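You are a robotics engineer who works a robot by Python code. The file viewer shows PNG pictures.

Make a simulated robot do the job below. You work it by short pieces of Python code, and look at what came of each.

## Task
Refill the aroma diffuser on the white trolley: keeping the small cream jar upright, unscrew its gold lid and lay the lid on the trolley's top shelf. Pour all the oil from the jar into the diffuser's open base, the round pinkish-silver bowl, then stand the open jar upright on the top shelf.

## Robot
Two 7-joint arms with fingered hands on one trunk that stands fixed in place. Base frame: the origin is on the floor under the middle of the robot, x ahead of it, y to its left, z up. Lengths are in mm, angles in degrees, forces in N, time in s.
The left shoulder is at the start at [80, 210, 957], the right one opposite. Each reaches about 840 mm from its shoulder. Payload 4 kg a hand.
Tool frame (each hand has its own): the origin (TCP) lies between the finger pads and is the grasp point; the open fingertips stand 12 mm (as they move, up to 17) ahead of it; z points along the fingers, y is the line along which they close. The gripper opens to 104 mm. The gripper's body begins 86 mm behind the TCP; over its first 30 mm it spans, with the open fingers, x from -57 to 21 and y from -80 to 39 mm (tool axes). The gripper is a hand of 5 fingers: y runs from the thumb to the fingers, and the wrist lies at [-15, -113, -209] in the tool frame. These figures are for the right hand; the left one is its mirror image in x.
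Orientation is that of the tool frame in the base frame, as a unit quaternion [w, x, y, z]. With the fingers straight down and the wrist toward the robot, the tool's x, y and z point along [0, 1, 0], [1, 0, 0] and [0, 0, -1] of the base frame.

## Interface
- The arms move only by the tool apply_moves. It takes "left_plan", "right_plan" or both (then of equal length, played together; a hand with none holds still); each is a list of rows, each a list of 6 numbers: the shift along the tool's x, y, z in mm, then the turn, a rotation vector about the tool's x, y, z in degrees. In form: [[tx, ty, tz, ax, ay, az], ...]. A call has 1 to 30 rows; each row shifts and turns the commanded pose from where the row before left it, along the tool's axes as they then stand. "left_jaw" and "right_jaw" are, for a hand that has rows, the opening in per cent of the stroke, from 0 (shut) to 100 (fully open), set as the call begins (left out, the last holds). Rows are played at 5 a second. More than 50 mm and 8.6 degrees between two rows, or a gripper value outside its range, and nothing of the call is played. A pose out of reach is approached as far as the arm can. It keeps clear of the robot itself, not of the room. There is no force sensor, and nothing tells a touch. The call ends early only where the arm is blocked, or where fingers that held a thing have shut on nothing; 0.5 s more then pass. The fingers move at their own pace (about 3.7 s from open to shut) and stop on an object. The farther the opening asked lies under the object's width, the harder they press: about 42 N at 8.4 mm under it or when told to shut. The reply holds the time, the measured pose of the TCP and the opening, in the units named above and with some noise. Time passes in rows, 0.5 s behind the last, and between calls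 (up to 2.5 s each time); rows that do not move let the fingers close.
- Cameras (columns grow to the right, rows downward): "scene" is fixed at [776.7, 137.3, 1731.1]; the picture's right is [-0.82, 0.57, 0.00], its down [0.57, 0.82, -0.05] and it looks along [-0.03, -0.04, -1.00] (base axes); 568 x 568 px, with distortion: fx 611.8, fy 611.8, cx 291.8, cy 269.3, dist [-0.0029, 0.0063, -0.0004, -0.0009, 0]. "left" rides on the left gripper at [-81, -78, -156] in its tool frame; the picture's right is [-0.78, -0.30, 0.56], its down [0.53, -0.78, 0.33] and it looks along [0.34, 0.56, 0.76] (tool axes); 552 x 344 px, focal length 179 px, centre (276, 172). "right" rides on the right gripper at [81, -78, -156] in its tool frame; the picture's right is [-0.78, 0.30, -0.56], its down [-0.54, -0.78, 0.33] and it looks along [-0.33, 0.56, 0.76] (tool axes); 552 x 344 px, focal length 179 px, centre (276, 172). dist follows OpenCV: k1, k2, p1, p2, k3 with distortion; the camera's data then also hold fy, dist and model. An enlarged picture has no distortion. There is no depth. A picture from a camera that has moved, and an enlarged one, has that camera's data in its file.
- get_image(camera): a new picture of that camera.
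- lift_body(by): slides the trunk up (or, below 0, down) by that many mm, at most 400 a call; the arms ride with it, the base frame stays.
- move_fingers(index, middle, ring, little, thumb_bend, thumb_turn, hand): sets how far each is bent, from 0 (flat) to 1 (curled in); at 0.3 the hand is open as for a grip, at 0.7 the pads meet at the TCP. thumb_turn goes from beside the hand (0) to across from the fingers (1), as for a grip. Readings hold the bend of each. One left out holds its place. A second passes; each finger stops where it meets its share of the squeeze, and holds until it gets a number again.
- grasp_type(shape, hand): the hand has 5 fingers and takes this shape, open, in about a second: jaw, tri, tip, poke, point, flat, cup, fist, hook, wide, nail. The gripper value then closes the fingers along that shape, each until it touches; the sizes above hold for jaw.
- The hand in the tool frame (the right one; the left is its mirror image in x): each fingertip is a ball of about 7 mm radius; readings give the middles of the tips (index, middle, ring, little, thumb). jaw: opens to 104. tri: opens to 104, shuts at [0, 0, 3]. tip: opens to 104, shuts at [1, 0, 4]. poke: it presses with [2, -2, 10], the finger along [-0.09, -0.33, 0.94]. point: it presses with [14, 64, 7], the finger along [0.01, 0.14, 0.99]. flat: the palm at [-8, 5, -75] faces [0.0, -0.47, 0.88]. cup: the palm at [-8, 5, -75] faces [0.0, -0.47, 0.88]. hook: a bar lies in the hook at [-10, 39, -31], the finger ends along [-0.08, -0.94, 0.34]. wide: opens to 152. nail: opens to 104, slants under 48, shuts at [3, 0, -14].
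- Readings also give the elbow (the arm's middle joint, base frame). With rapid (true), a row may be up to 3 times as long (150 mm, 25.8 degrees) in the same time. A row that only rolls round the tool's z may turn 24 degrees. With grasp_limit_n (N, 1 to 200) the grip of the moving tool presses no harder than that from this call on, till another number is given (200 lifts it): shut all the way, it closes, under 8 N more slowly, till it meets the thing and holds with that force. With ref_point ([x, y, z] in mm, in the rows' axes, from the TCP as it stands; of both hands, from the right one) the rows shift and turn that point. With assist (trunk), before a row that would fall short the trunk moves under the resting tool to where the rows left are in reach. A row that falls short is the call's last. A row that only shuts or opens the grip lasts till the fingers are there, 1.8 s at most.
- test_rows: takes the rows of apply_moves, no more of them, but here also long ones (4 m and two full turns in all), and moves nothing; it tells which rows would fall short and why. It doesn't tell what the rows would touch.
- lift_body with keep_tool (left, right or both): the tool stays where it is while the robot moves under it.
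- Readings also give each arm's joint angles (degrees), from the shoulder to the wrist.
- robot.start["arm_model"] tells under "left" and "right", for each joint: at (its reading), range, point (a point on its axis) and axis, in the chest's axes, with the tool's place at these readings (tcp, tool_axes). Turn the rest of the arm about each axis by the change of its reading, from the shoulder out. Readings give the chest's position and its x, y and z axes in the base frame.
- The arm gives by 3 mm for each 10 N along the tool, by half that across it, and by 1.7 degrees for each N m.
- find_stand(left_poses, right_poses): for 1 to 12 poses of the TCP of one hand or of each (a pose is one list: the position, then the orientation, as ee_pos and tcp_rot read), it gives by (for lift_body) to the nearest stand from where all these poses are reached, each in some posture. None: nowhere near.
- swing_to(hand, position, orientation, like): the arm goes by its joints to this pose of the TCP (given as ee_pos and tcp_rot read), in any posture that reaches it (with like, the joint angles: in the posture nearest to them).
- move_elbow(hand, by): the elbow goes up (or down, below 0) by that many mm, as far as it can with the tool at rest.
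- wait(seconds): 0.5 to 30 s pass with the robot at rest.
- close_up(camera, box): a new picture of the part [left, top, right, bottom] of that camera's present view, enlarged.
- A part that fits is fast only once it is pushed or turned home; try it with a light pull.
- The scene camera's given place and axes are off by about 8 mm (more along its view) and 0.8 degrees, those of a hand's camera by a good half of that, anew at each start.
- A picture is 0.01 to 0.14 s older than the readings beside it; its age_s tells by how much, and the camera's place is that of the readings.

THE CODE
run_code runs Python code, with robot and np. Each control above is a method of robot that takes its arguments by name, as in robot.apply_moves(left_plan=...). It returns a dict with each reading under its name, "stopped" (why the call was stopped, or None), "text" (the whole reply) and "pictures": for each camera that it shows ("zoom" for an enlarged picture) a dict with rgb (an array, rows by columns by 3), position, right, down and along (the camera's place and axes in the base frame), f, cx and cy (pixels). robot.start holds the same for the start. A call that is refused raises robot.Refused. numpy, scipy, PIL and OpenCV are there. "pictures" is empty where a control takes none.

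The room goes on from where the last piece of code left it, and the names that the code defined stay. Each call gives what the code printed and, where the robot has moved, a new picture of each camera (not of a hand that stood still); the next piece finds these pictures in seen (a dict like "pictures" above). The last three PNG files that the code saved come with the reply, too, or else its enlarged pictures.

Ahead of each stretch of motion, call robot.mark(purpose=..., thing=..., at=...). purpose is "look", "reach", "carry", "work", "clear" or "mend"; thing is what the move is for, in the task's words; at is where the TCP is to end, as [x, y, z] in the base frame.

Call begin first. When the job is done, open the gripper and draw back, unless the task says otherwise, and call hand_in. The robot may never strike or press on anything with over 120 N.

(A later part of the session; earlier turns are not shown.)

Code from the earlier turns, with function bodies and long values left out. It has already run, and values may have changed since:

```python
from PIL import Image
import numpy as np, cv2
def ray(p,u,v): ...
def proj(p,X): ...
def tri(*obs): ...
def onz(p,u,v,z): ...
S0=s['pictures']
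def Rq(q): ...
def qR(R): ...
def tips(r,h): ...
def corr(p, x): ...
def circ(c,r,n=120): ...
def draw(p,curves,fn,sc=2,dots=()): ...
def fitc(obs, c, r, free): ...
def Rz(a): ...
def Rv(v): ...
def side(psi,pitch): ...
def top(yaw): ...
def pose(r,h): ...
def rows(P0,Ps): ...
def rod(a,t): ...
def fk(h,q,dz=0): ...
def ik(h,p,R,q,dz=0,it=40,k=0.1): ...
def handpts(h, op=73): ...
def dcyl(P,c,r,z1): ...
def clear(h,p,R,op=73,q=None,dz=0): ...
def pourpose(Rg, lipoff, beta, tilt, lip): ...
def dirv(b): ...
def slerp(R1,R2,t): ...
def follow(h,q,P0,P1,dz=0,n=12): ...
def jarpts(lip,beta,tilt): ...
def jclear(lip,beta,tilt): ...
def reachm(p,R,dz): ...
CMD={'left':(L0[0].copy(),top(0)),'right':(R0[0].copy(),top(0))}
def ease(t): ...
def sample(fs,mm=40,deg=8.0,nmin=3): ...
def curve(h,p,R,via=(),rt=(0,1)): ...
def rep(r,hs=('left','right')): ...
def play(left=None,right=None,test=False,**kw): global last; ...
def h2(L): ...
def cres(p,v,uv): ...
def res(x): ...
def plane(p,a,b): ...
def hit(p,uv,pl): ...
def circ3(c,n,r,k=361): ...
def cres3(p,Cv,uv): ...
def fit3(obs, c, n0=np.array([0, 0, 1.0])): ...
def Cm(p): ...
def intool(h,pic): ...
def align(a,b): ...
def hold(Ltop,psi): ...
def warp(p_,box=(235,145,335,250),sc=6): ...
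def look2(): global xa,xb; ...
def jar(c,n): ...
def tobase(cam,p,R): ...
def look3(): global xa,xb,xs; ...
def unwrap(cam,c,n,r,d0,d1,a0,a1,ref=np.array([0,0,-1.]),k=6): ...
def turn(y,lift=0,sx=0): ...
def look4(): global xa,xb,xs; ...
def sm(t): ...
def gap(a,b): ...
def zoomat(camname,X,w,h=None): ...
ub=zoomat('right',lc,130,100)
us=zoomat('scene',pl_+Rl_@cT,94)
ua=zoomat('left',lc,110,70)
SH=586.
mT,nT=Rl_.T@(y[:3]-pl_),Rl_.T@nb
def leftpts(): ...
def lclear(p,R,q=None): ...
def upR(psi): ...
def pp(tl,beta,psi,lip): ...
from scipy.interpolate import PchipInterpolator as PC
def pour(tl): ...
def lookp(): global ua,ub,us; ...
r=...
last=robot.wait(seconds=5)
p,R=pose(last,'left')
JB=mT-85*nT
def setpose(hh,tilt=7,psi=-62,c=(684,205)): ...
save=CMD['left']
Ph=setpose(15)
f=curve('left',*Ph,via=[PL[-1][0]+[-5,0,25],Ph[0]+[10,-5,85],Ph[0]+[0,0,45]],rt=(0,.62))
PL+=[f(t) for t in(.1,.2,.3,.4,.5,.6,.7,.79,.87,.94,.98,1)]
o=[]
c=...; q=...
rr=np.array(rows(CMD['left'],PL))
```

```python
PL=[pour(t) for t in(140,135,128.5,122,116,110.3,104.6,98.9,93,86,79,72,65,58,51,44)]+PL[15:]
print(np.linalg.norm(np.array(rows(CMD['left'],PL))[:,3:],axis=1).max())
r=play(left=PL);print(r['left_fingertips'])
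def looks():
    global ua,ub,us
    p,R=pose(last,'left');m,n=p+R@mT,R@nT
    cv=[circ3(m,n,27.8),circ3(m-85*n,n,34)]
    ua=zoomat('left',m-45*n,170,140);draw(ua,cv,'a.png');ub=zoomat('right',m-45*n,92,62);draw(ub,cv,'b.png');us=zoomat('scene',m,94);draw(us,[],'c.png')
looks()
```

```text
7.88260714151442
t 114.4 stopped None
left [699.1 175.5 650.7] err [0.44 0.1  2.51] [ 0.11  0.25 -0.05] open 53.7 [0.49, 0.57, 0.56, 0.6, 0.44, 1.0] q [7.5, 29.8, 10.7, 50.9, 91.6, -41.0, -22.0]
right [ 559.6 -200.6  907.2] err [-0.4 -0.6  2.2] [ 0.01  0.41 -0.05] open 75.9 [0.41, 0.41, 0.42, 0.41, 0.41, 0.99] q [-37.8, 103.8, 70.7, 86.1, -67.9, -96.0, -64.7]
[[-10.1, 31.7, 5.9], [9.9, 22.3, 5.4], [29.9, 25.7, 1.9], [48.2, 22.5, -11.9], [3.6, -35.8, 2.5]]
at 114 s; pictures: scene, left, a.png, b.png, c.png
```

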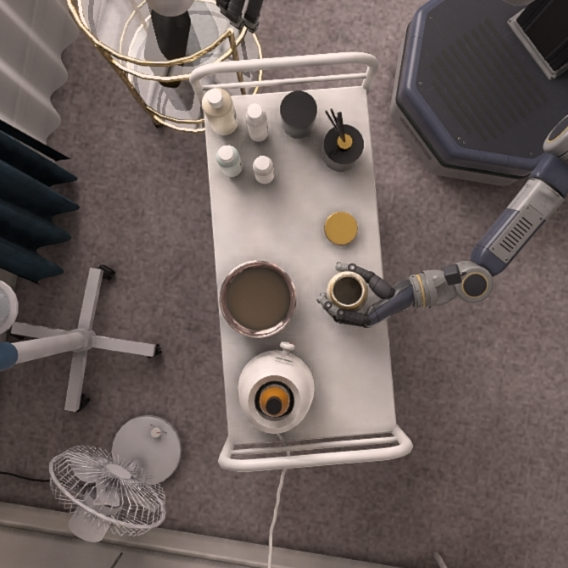

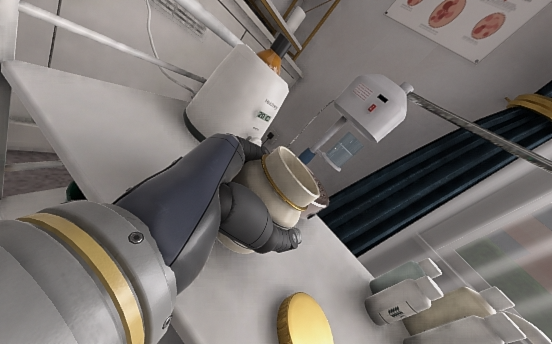

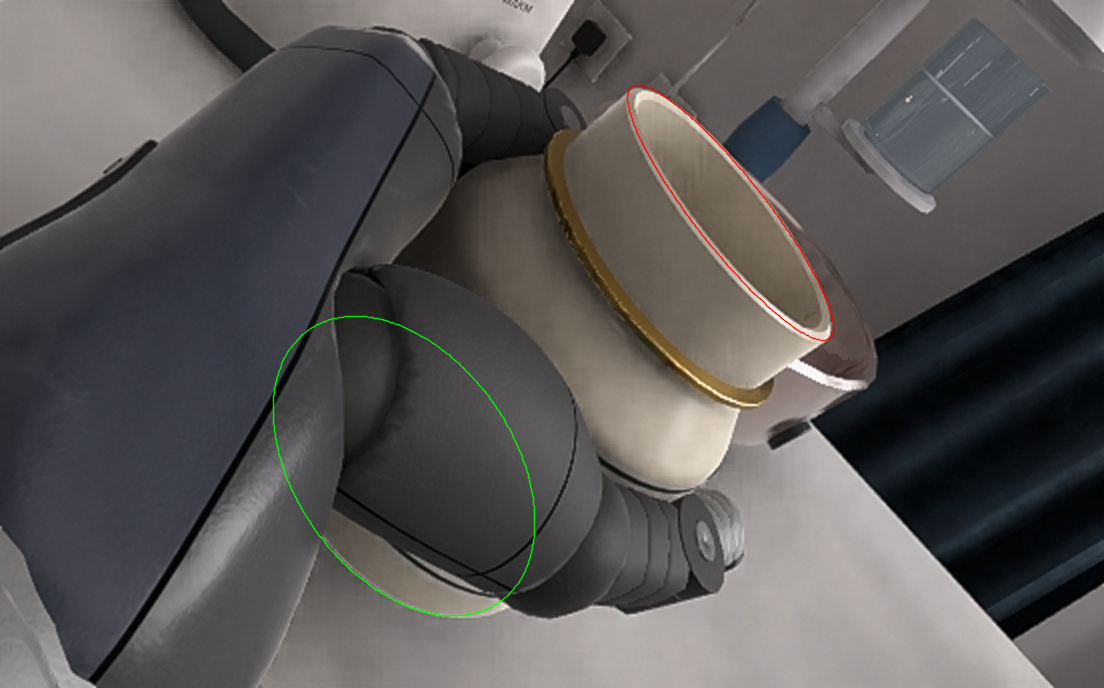

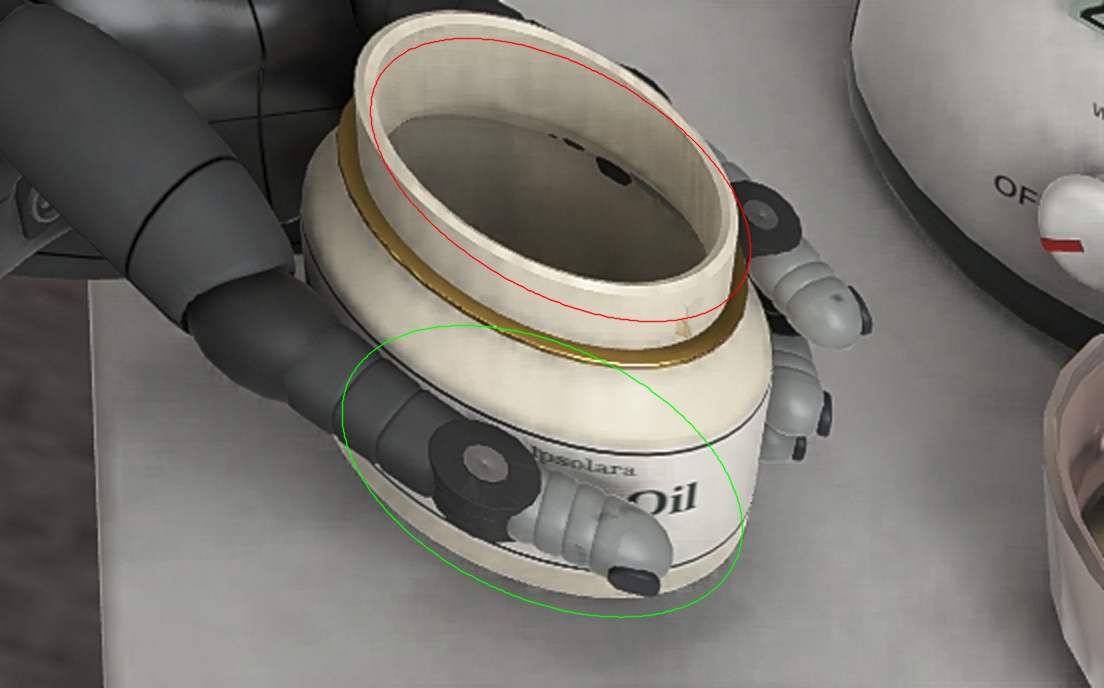

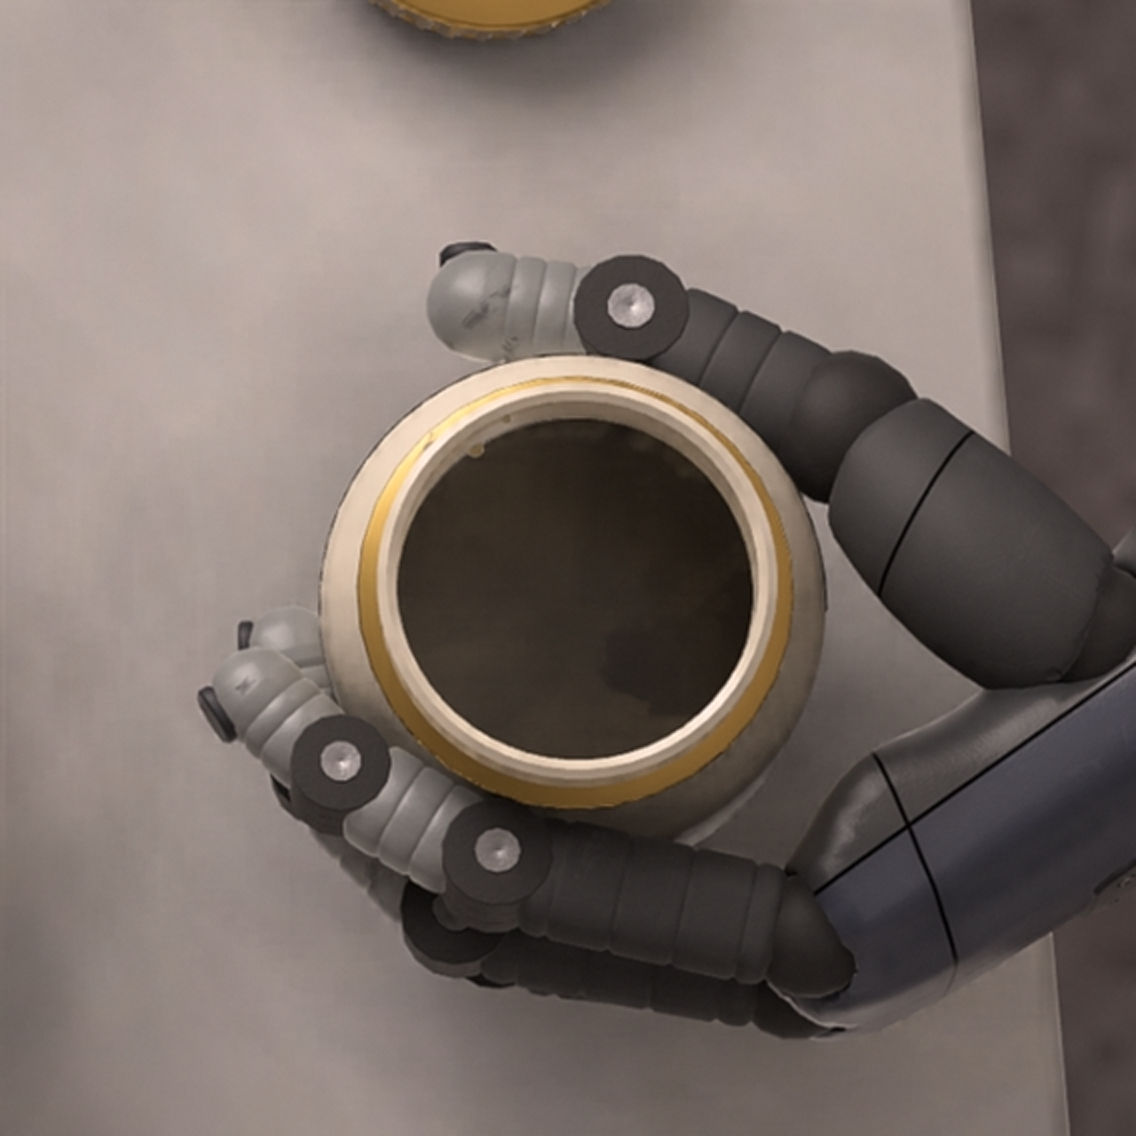

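```python
r=robot.move_fingers(little=0.22,hand='left');last=r;print(r['left_fingertips'])
p,R=CMD['left']
r=play(left=[(p-[0,0,d],R) for d in(4,9,13,16)]);print(r['left_fingertips'],tips(r,'left'))
looks()
```

```text
[[-9.7, 31.5, 5.9], [9.9, 22.3, 5.4], [29.9, 25.7, 1.9], [44.5, 61.5, -22.0], [4.3, -34.3, 2.7]]
t 116.5 stopped None
left [699.7 175.2 635.1] err [ 1.04 -0.2   2.91] [-0.05  0.16 -0.13] open 52.6 [0.49, 0.57, 0.55, 0.23, 0.44, 1.0] q [7.1, 30.3, 12.0, 47.3, 94.2, -41.8, -26.6]
right [ 559.5 -200.5  907.2] err [-0.5 -0.5  2.2] [ 0.01  0.41 -0.05] open 75.9 [0.41, 0.41, 0.42, 0.41, 0.41, 0.99] q [-37.8, 103.8, 70.7, 86.1, -67.9, -96.0, -64.7]
[[-9.7, 31.5, 5.9], [9.9, 22.3, 5.4], [29.9, 25.7, 1.9], [46.4, 61.4, -23.1], [4.3, -34.3, 2.7]] [[729.98 182.64 647.3 ]
 [722.23 182.45 627.08]
 [724.21 190.69 608.32]
 [744.54 231.74 599.77]
 [670.81 158.   626.63]]
at 117 s; pictures: scene, left, a.png, b.png, c.png
```

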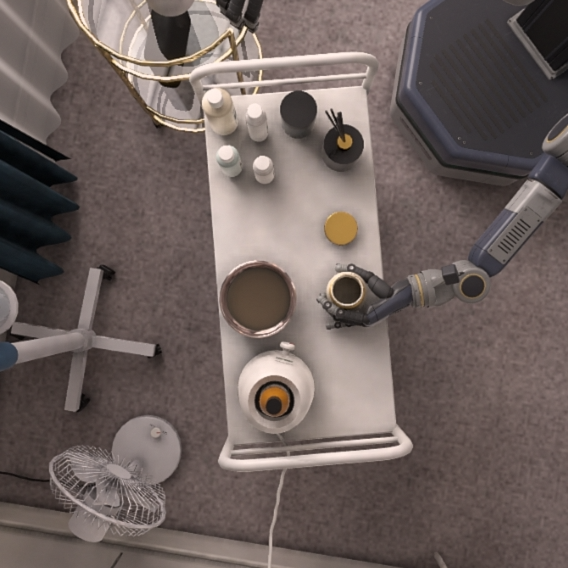

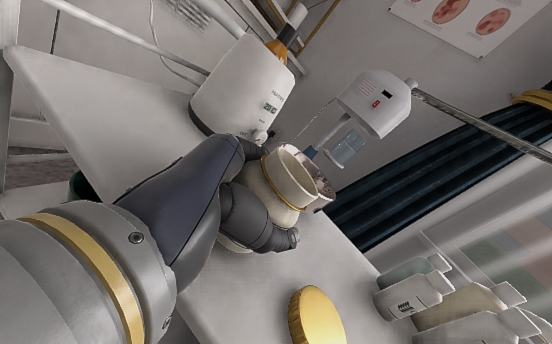

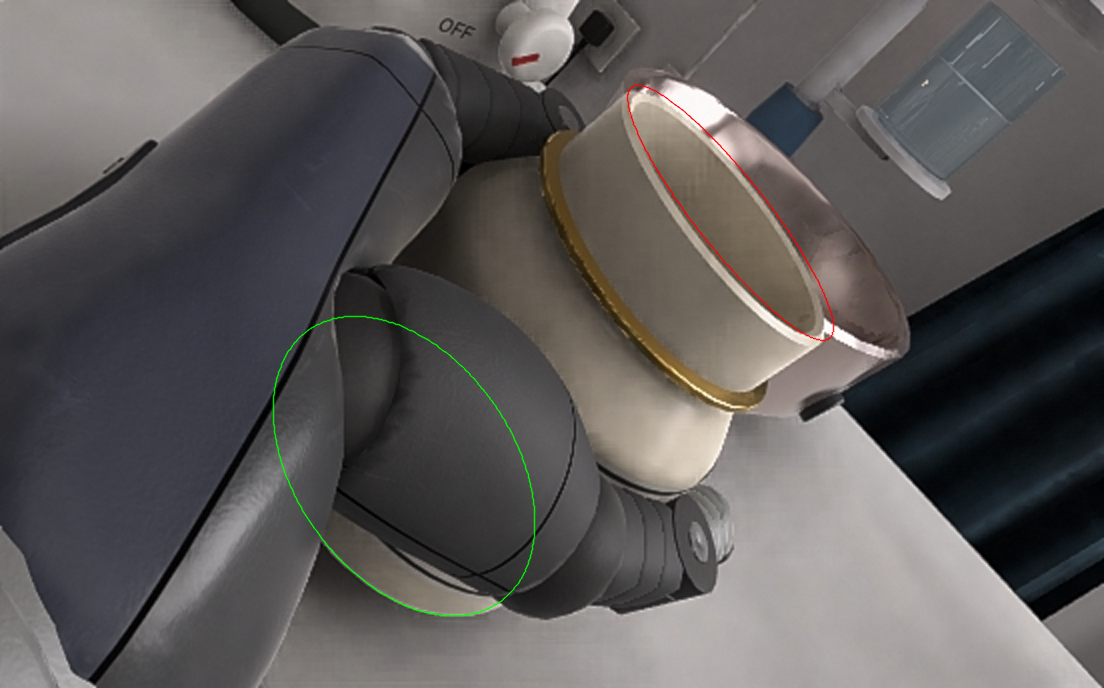

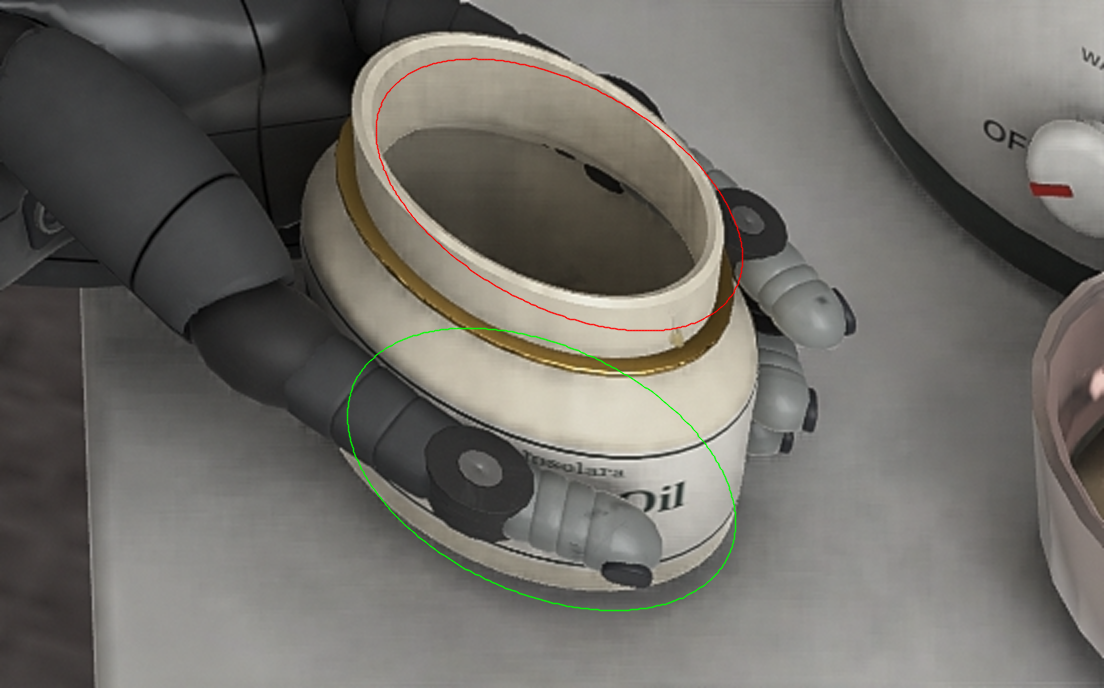

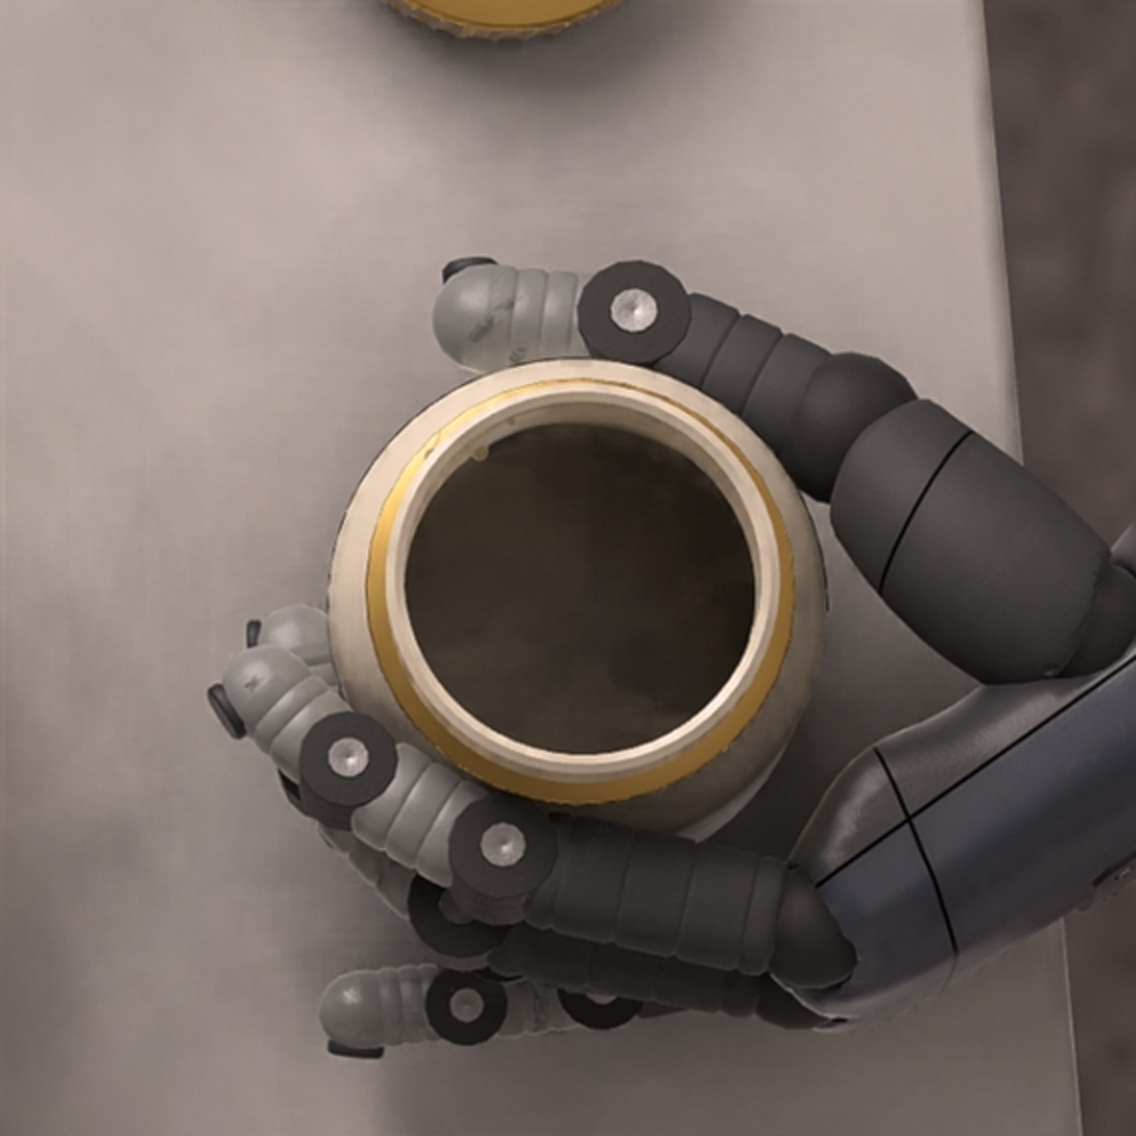

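```python
p,R=CMD['left']
r=play(left=[(p-[0,0,2],R)])
p,R=CMD['left'];back=-dirv(-70)
OUT=p-165*dirv(-62)+[0,0,90]
robot.mark(purpose='clear',thing='open jar',at=OUT.tolist())
r=play(left=[(p+back*d,R) for d in(0,0,1,2,3,4,5,6,7)],left_jaw=100);print(r['left_fingertips'])
looks()
```

```text
t 117.0 stopped None
left [699.1 174.5 632.9] err [ 0.44 -0.9   2.71] [ 0.11  0.25 -0.05] open 52.6 [0.49, 0.57, 0.55, 0.23, 0.44, 1.0] q [7.0, 30.4, 12.3, 46.8, 94.6, -41.9, -27.4]
right [ 559.6 -200.6  907.2] err [-0.4 -0.6  2.2] [ 0.01  0.41 -0.05] open 75.9 [0.41, 0.41, 0.42, 0.41, 0.41, 0.99] q [-37.8, 103.8, 70.7, 86.1, -67.9, -96.0, -64.7]
t 120.1 stopped None
left [696.4 181.4 630.8] err [ 0.13 -0.58  0.61] [0.07 0.35 0.07] open 101.9 [0.3, 0.3, 0.3, 0.34, 0.3, 0.97] q [8.0, 30.2, 12.3, 46.9, 94.1, -42.9, -27.1]
right [ 559.4 -200.6  907.3] err [-0.6 -0.6  2.3] [ 0.01  0.41 -0.05] open 75.9 [0.41, 0.41, 0.42, 0.41, 0.41, 0.99] q [-37.8, 103.8, 70.7, 86.1, -67.9, -96.0, -64.7]
[[-5.8, 59.0, 2.6], [10.7, 59.0, 3.9], [27.3, 60.4, 0.3], [42.3, 53.4, -16.8], [0.1, -60.7, 1.9]]
at 120 s; pictures: scene, left, a.png, b.png, c.png
```

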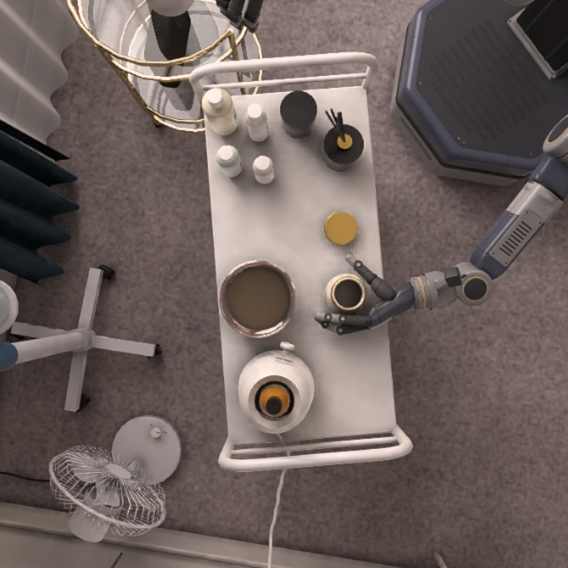

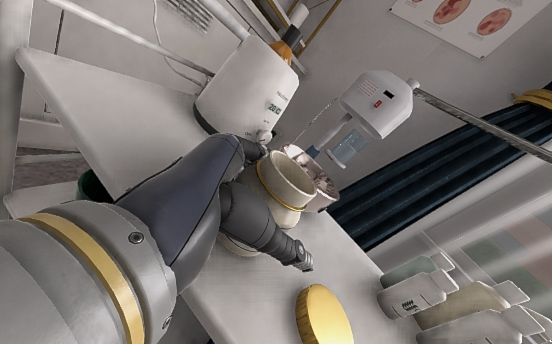

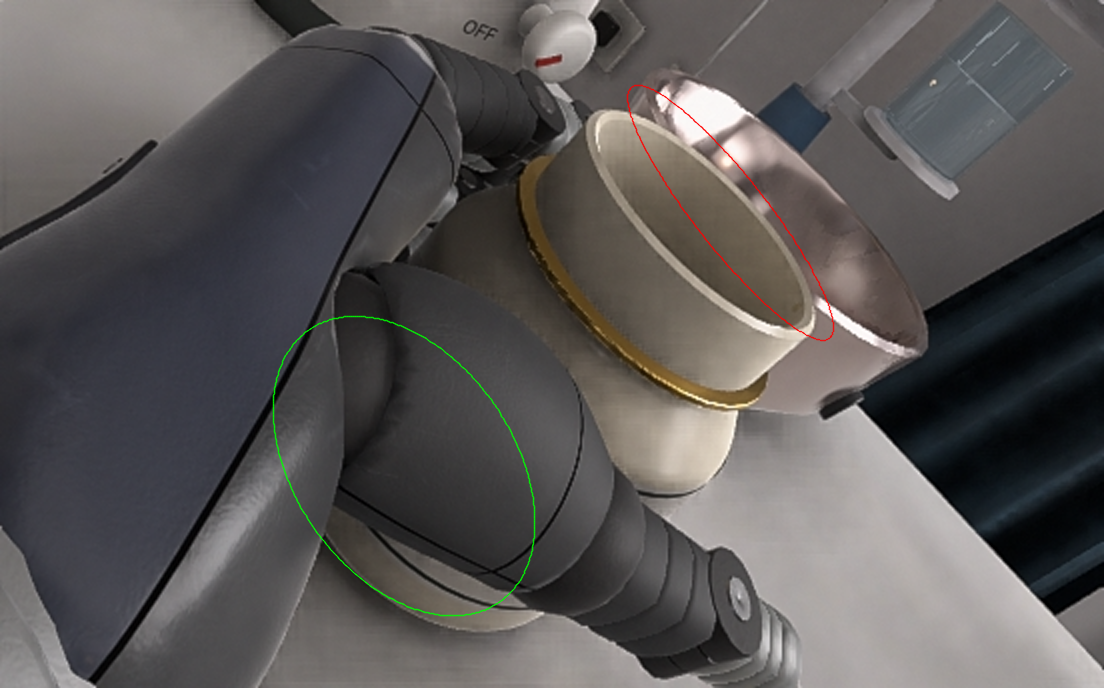

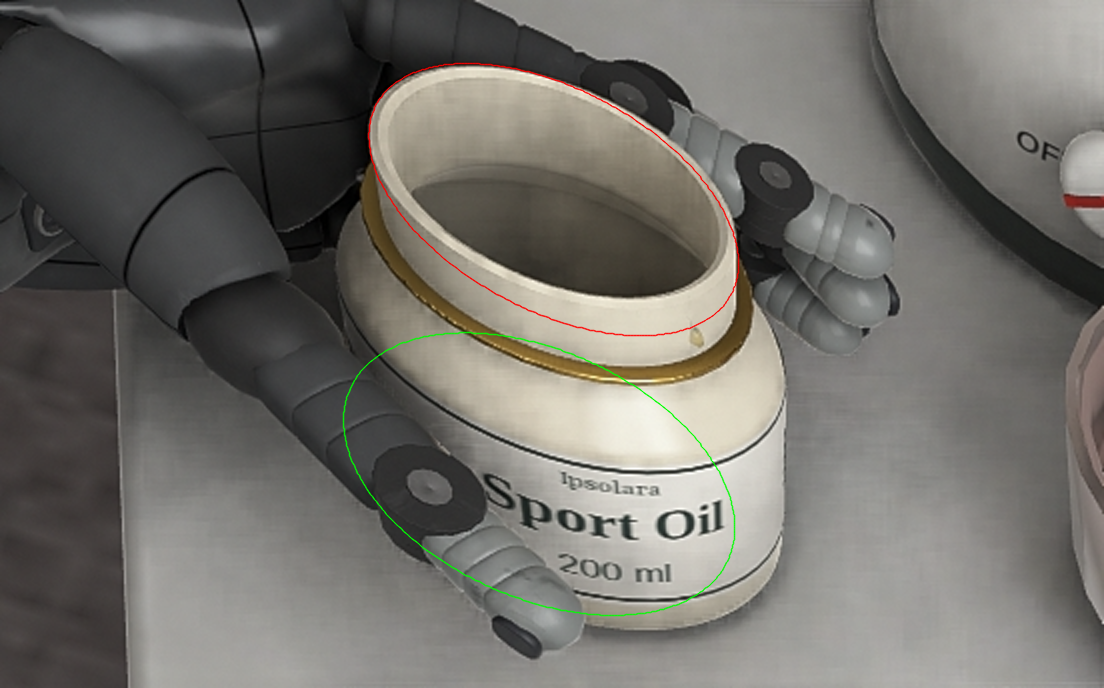

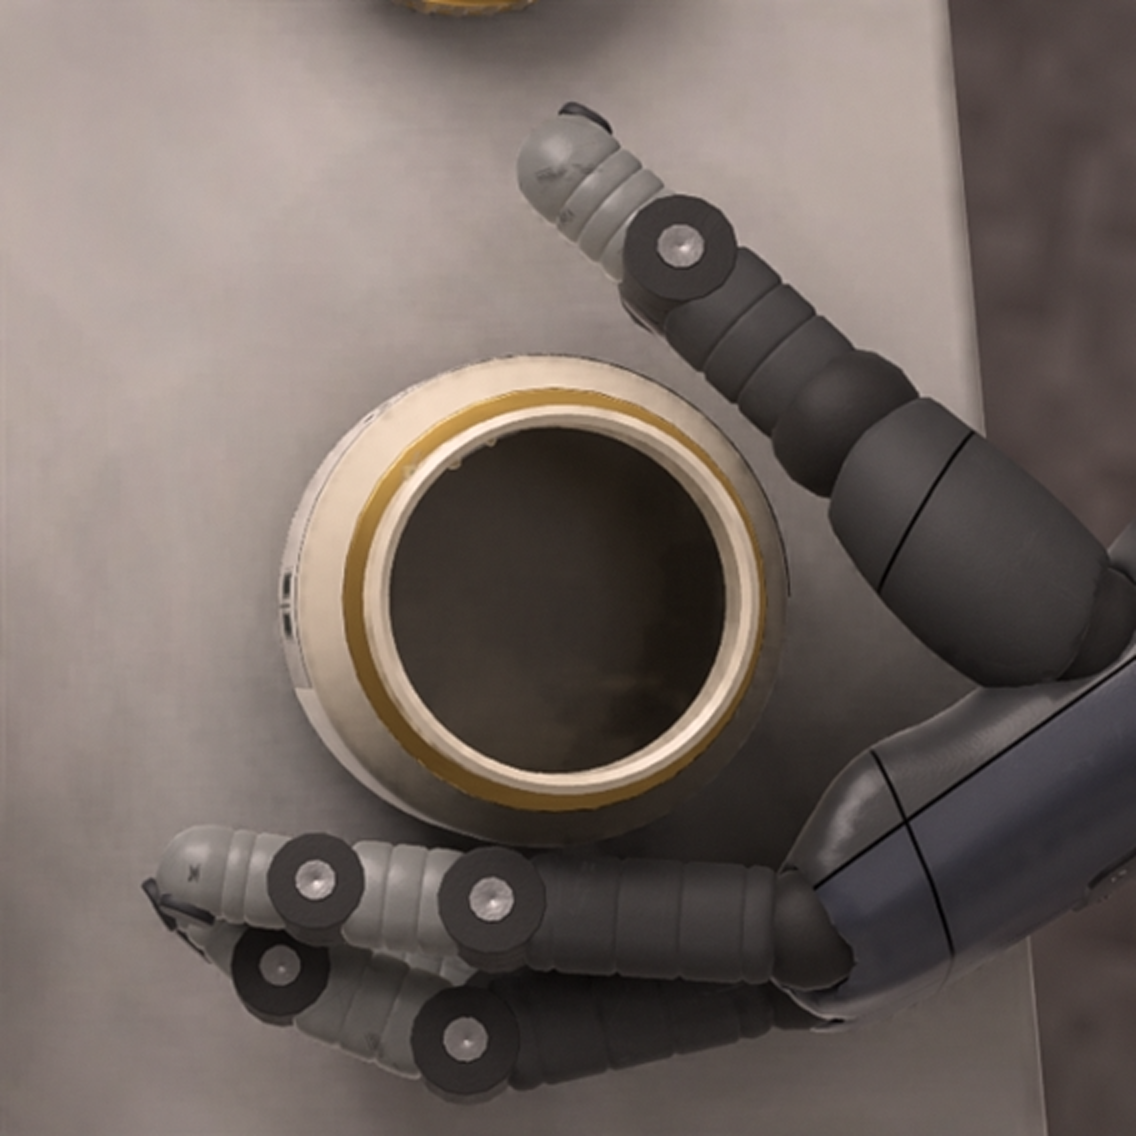

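```python
p,R=CMD['left'];OUT=p+180*dirv(124)+[0,0,90]
PL,=sample([curve('left',OUT,R,via=[p+95*dirv(123)+[0,0,25]])],mm=30)
if play(left=PL,test=True):
    robot.mark(purpose='clear',thing='open jar',at=OUT.tolist())
    r=play(left=PL)
f1=robot.close_up(camera='scene',box=[205,195,395,385])['pictures']['zoom'];draw(f1,[],'a.png')
f2=robot.close_up(camera='right',box=[70,10,260,130])['pictures']['zoom'];draw(f2,[],'b.png')
g=robot.get_image(camera='scene')['pictures']['scene']['rgb'].astype(float);g0=S0['scene']['rgb'].astype(float)
d=np.clip(np.abs(g*g0.mean()/g.mean()-g0)*3,0,255)
uj=zoomat('scene',np.array([684,205,671.]),94)['rgb'].astype(float)
Image.fromarray(np.hstack([d,cv2.resize(np.clip(uj/100,0,1)[160:410,160:410]**.8*255,(568,568))]).astype(np.uint8)).save('c.png')
```

```text
9 ['every row is in reach']
t 122.9 stopped None
left [596.7 330.7 723.5] err [ 1.09 -0.5   3.31] [ 0.11  0.25 -0.05] open 101.9 [0.3, 0.3, 0.3, 0.34, 0.3, 0.97] q [29.8, 25.4, 13.3, 71.0, 78.8, -67.7, -3.0]
right [ 559.5 -200.3  907.4] err [-0.5 -0.3  2.4] [ 0.01  0.41 -0.05] open 75.9 [0.41, 0.41, 0.42, 0.41, 0.41, 0.99] q [-37.7, 103.7, 70.7, 86.1, -67.9, -95.9, -64.7]
at 123 s; pictures: scene, left, a.png, b.png, c.png
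```

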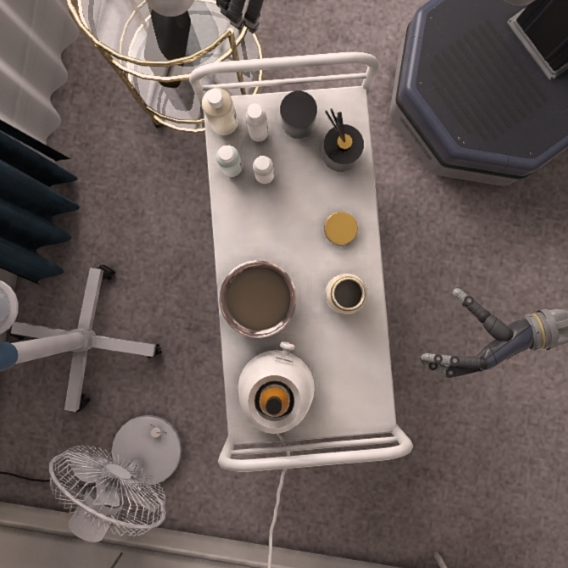

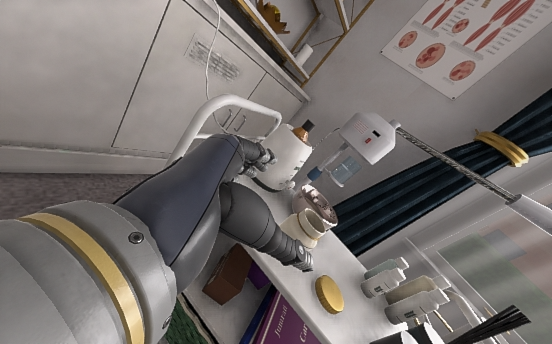

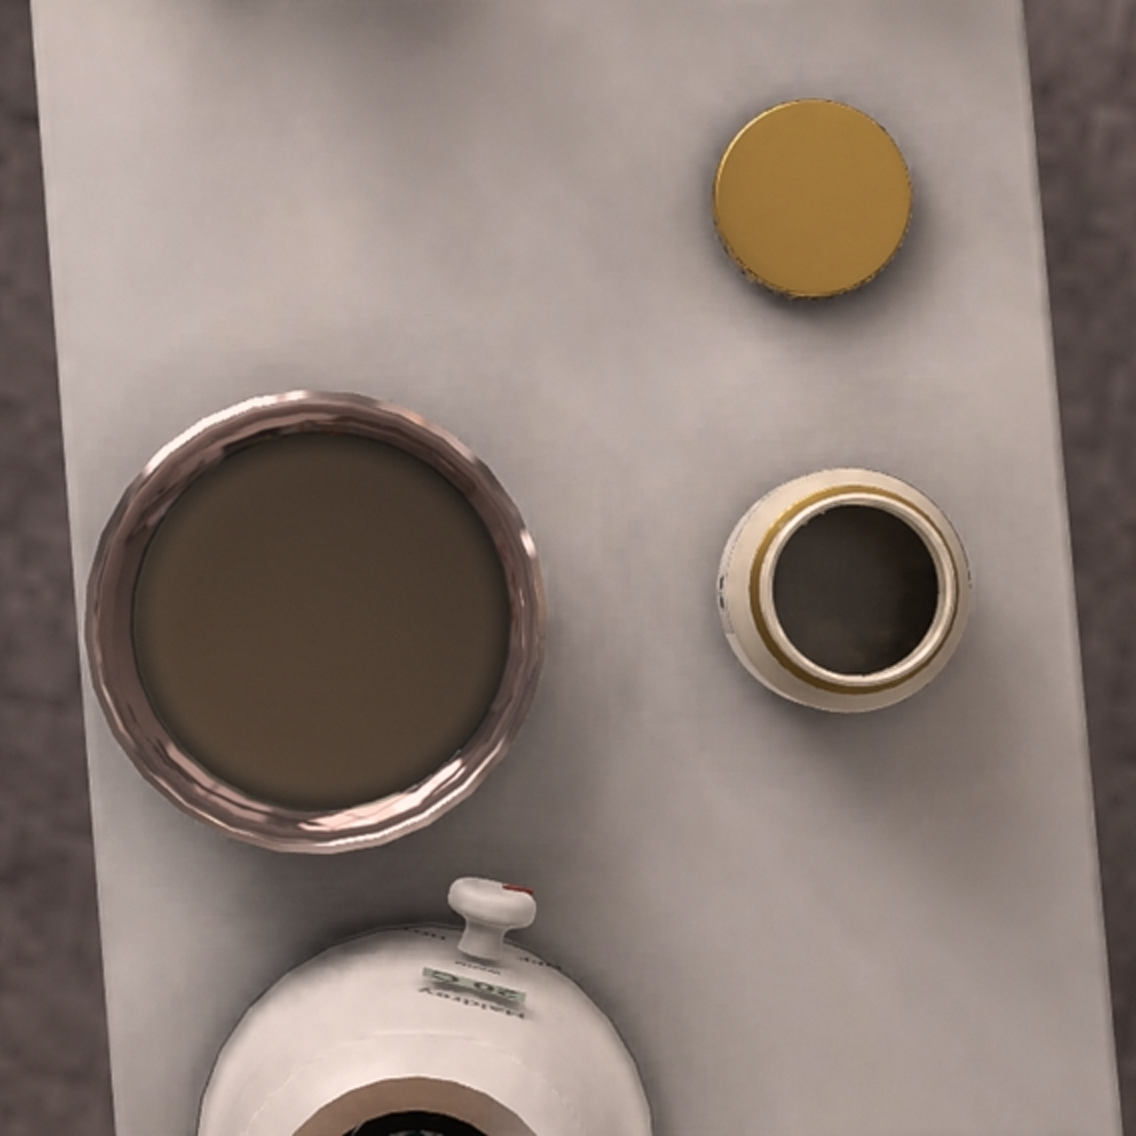

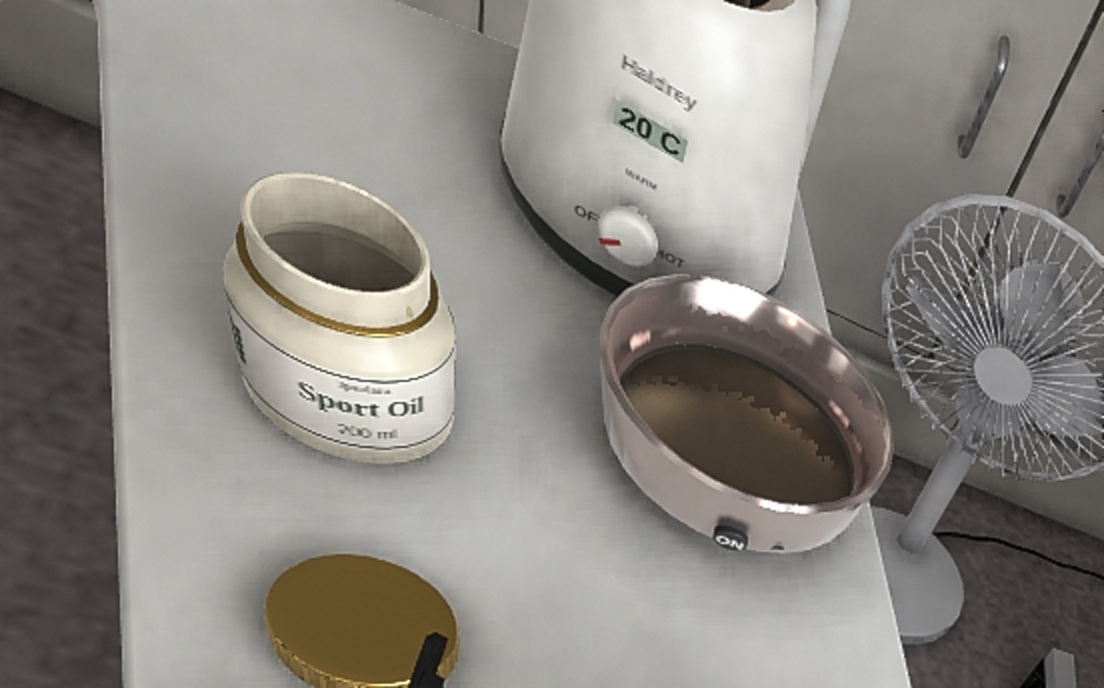

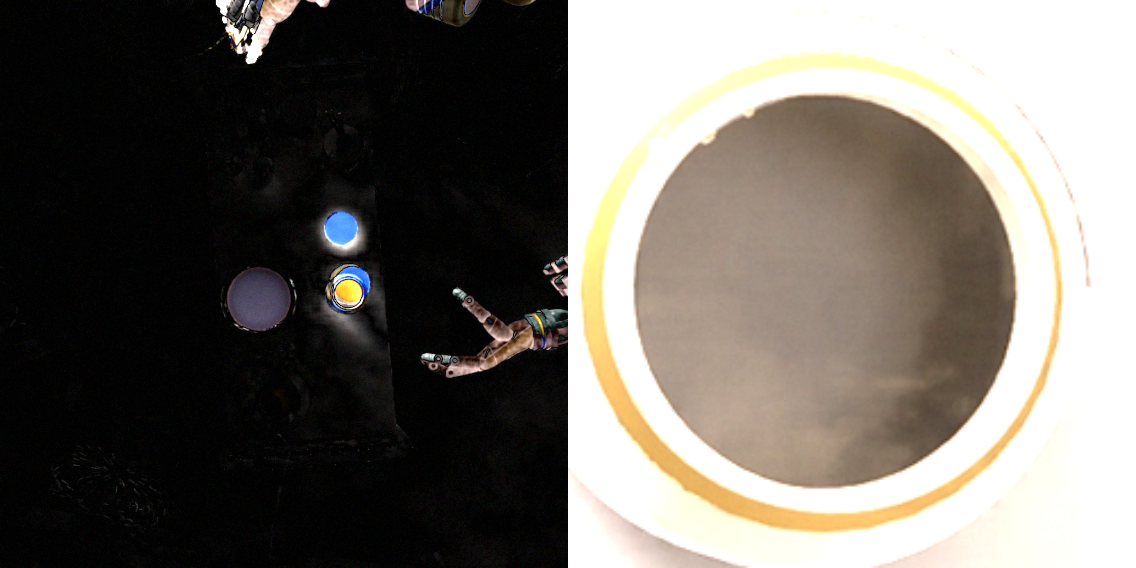

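Request:
hand_in()

```text
Handed in.
```

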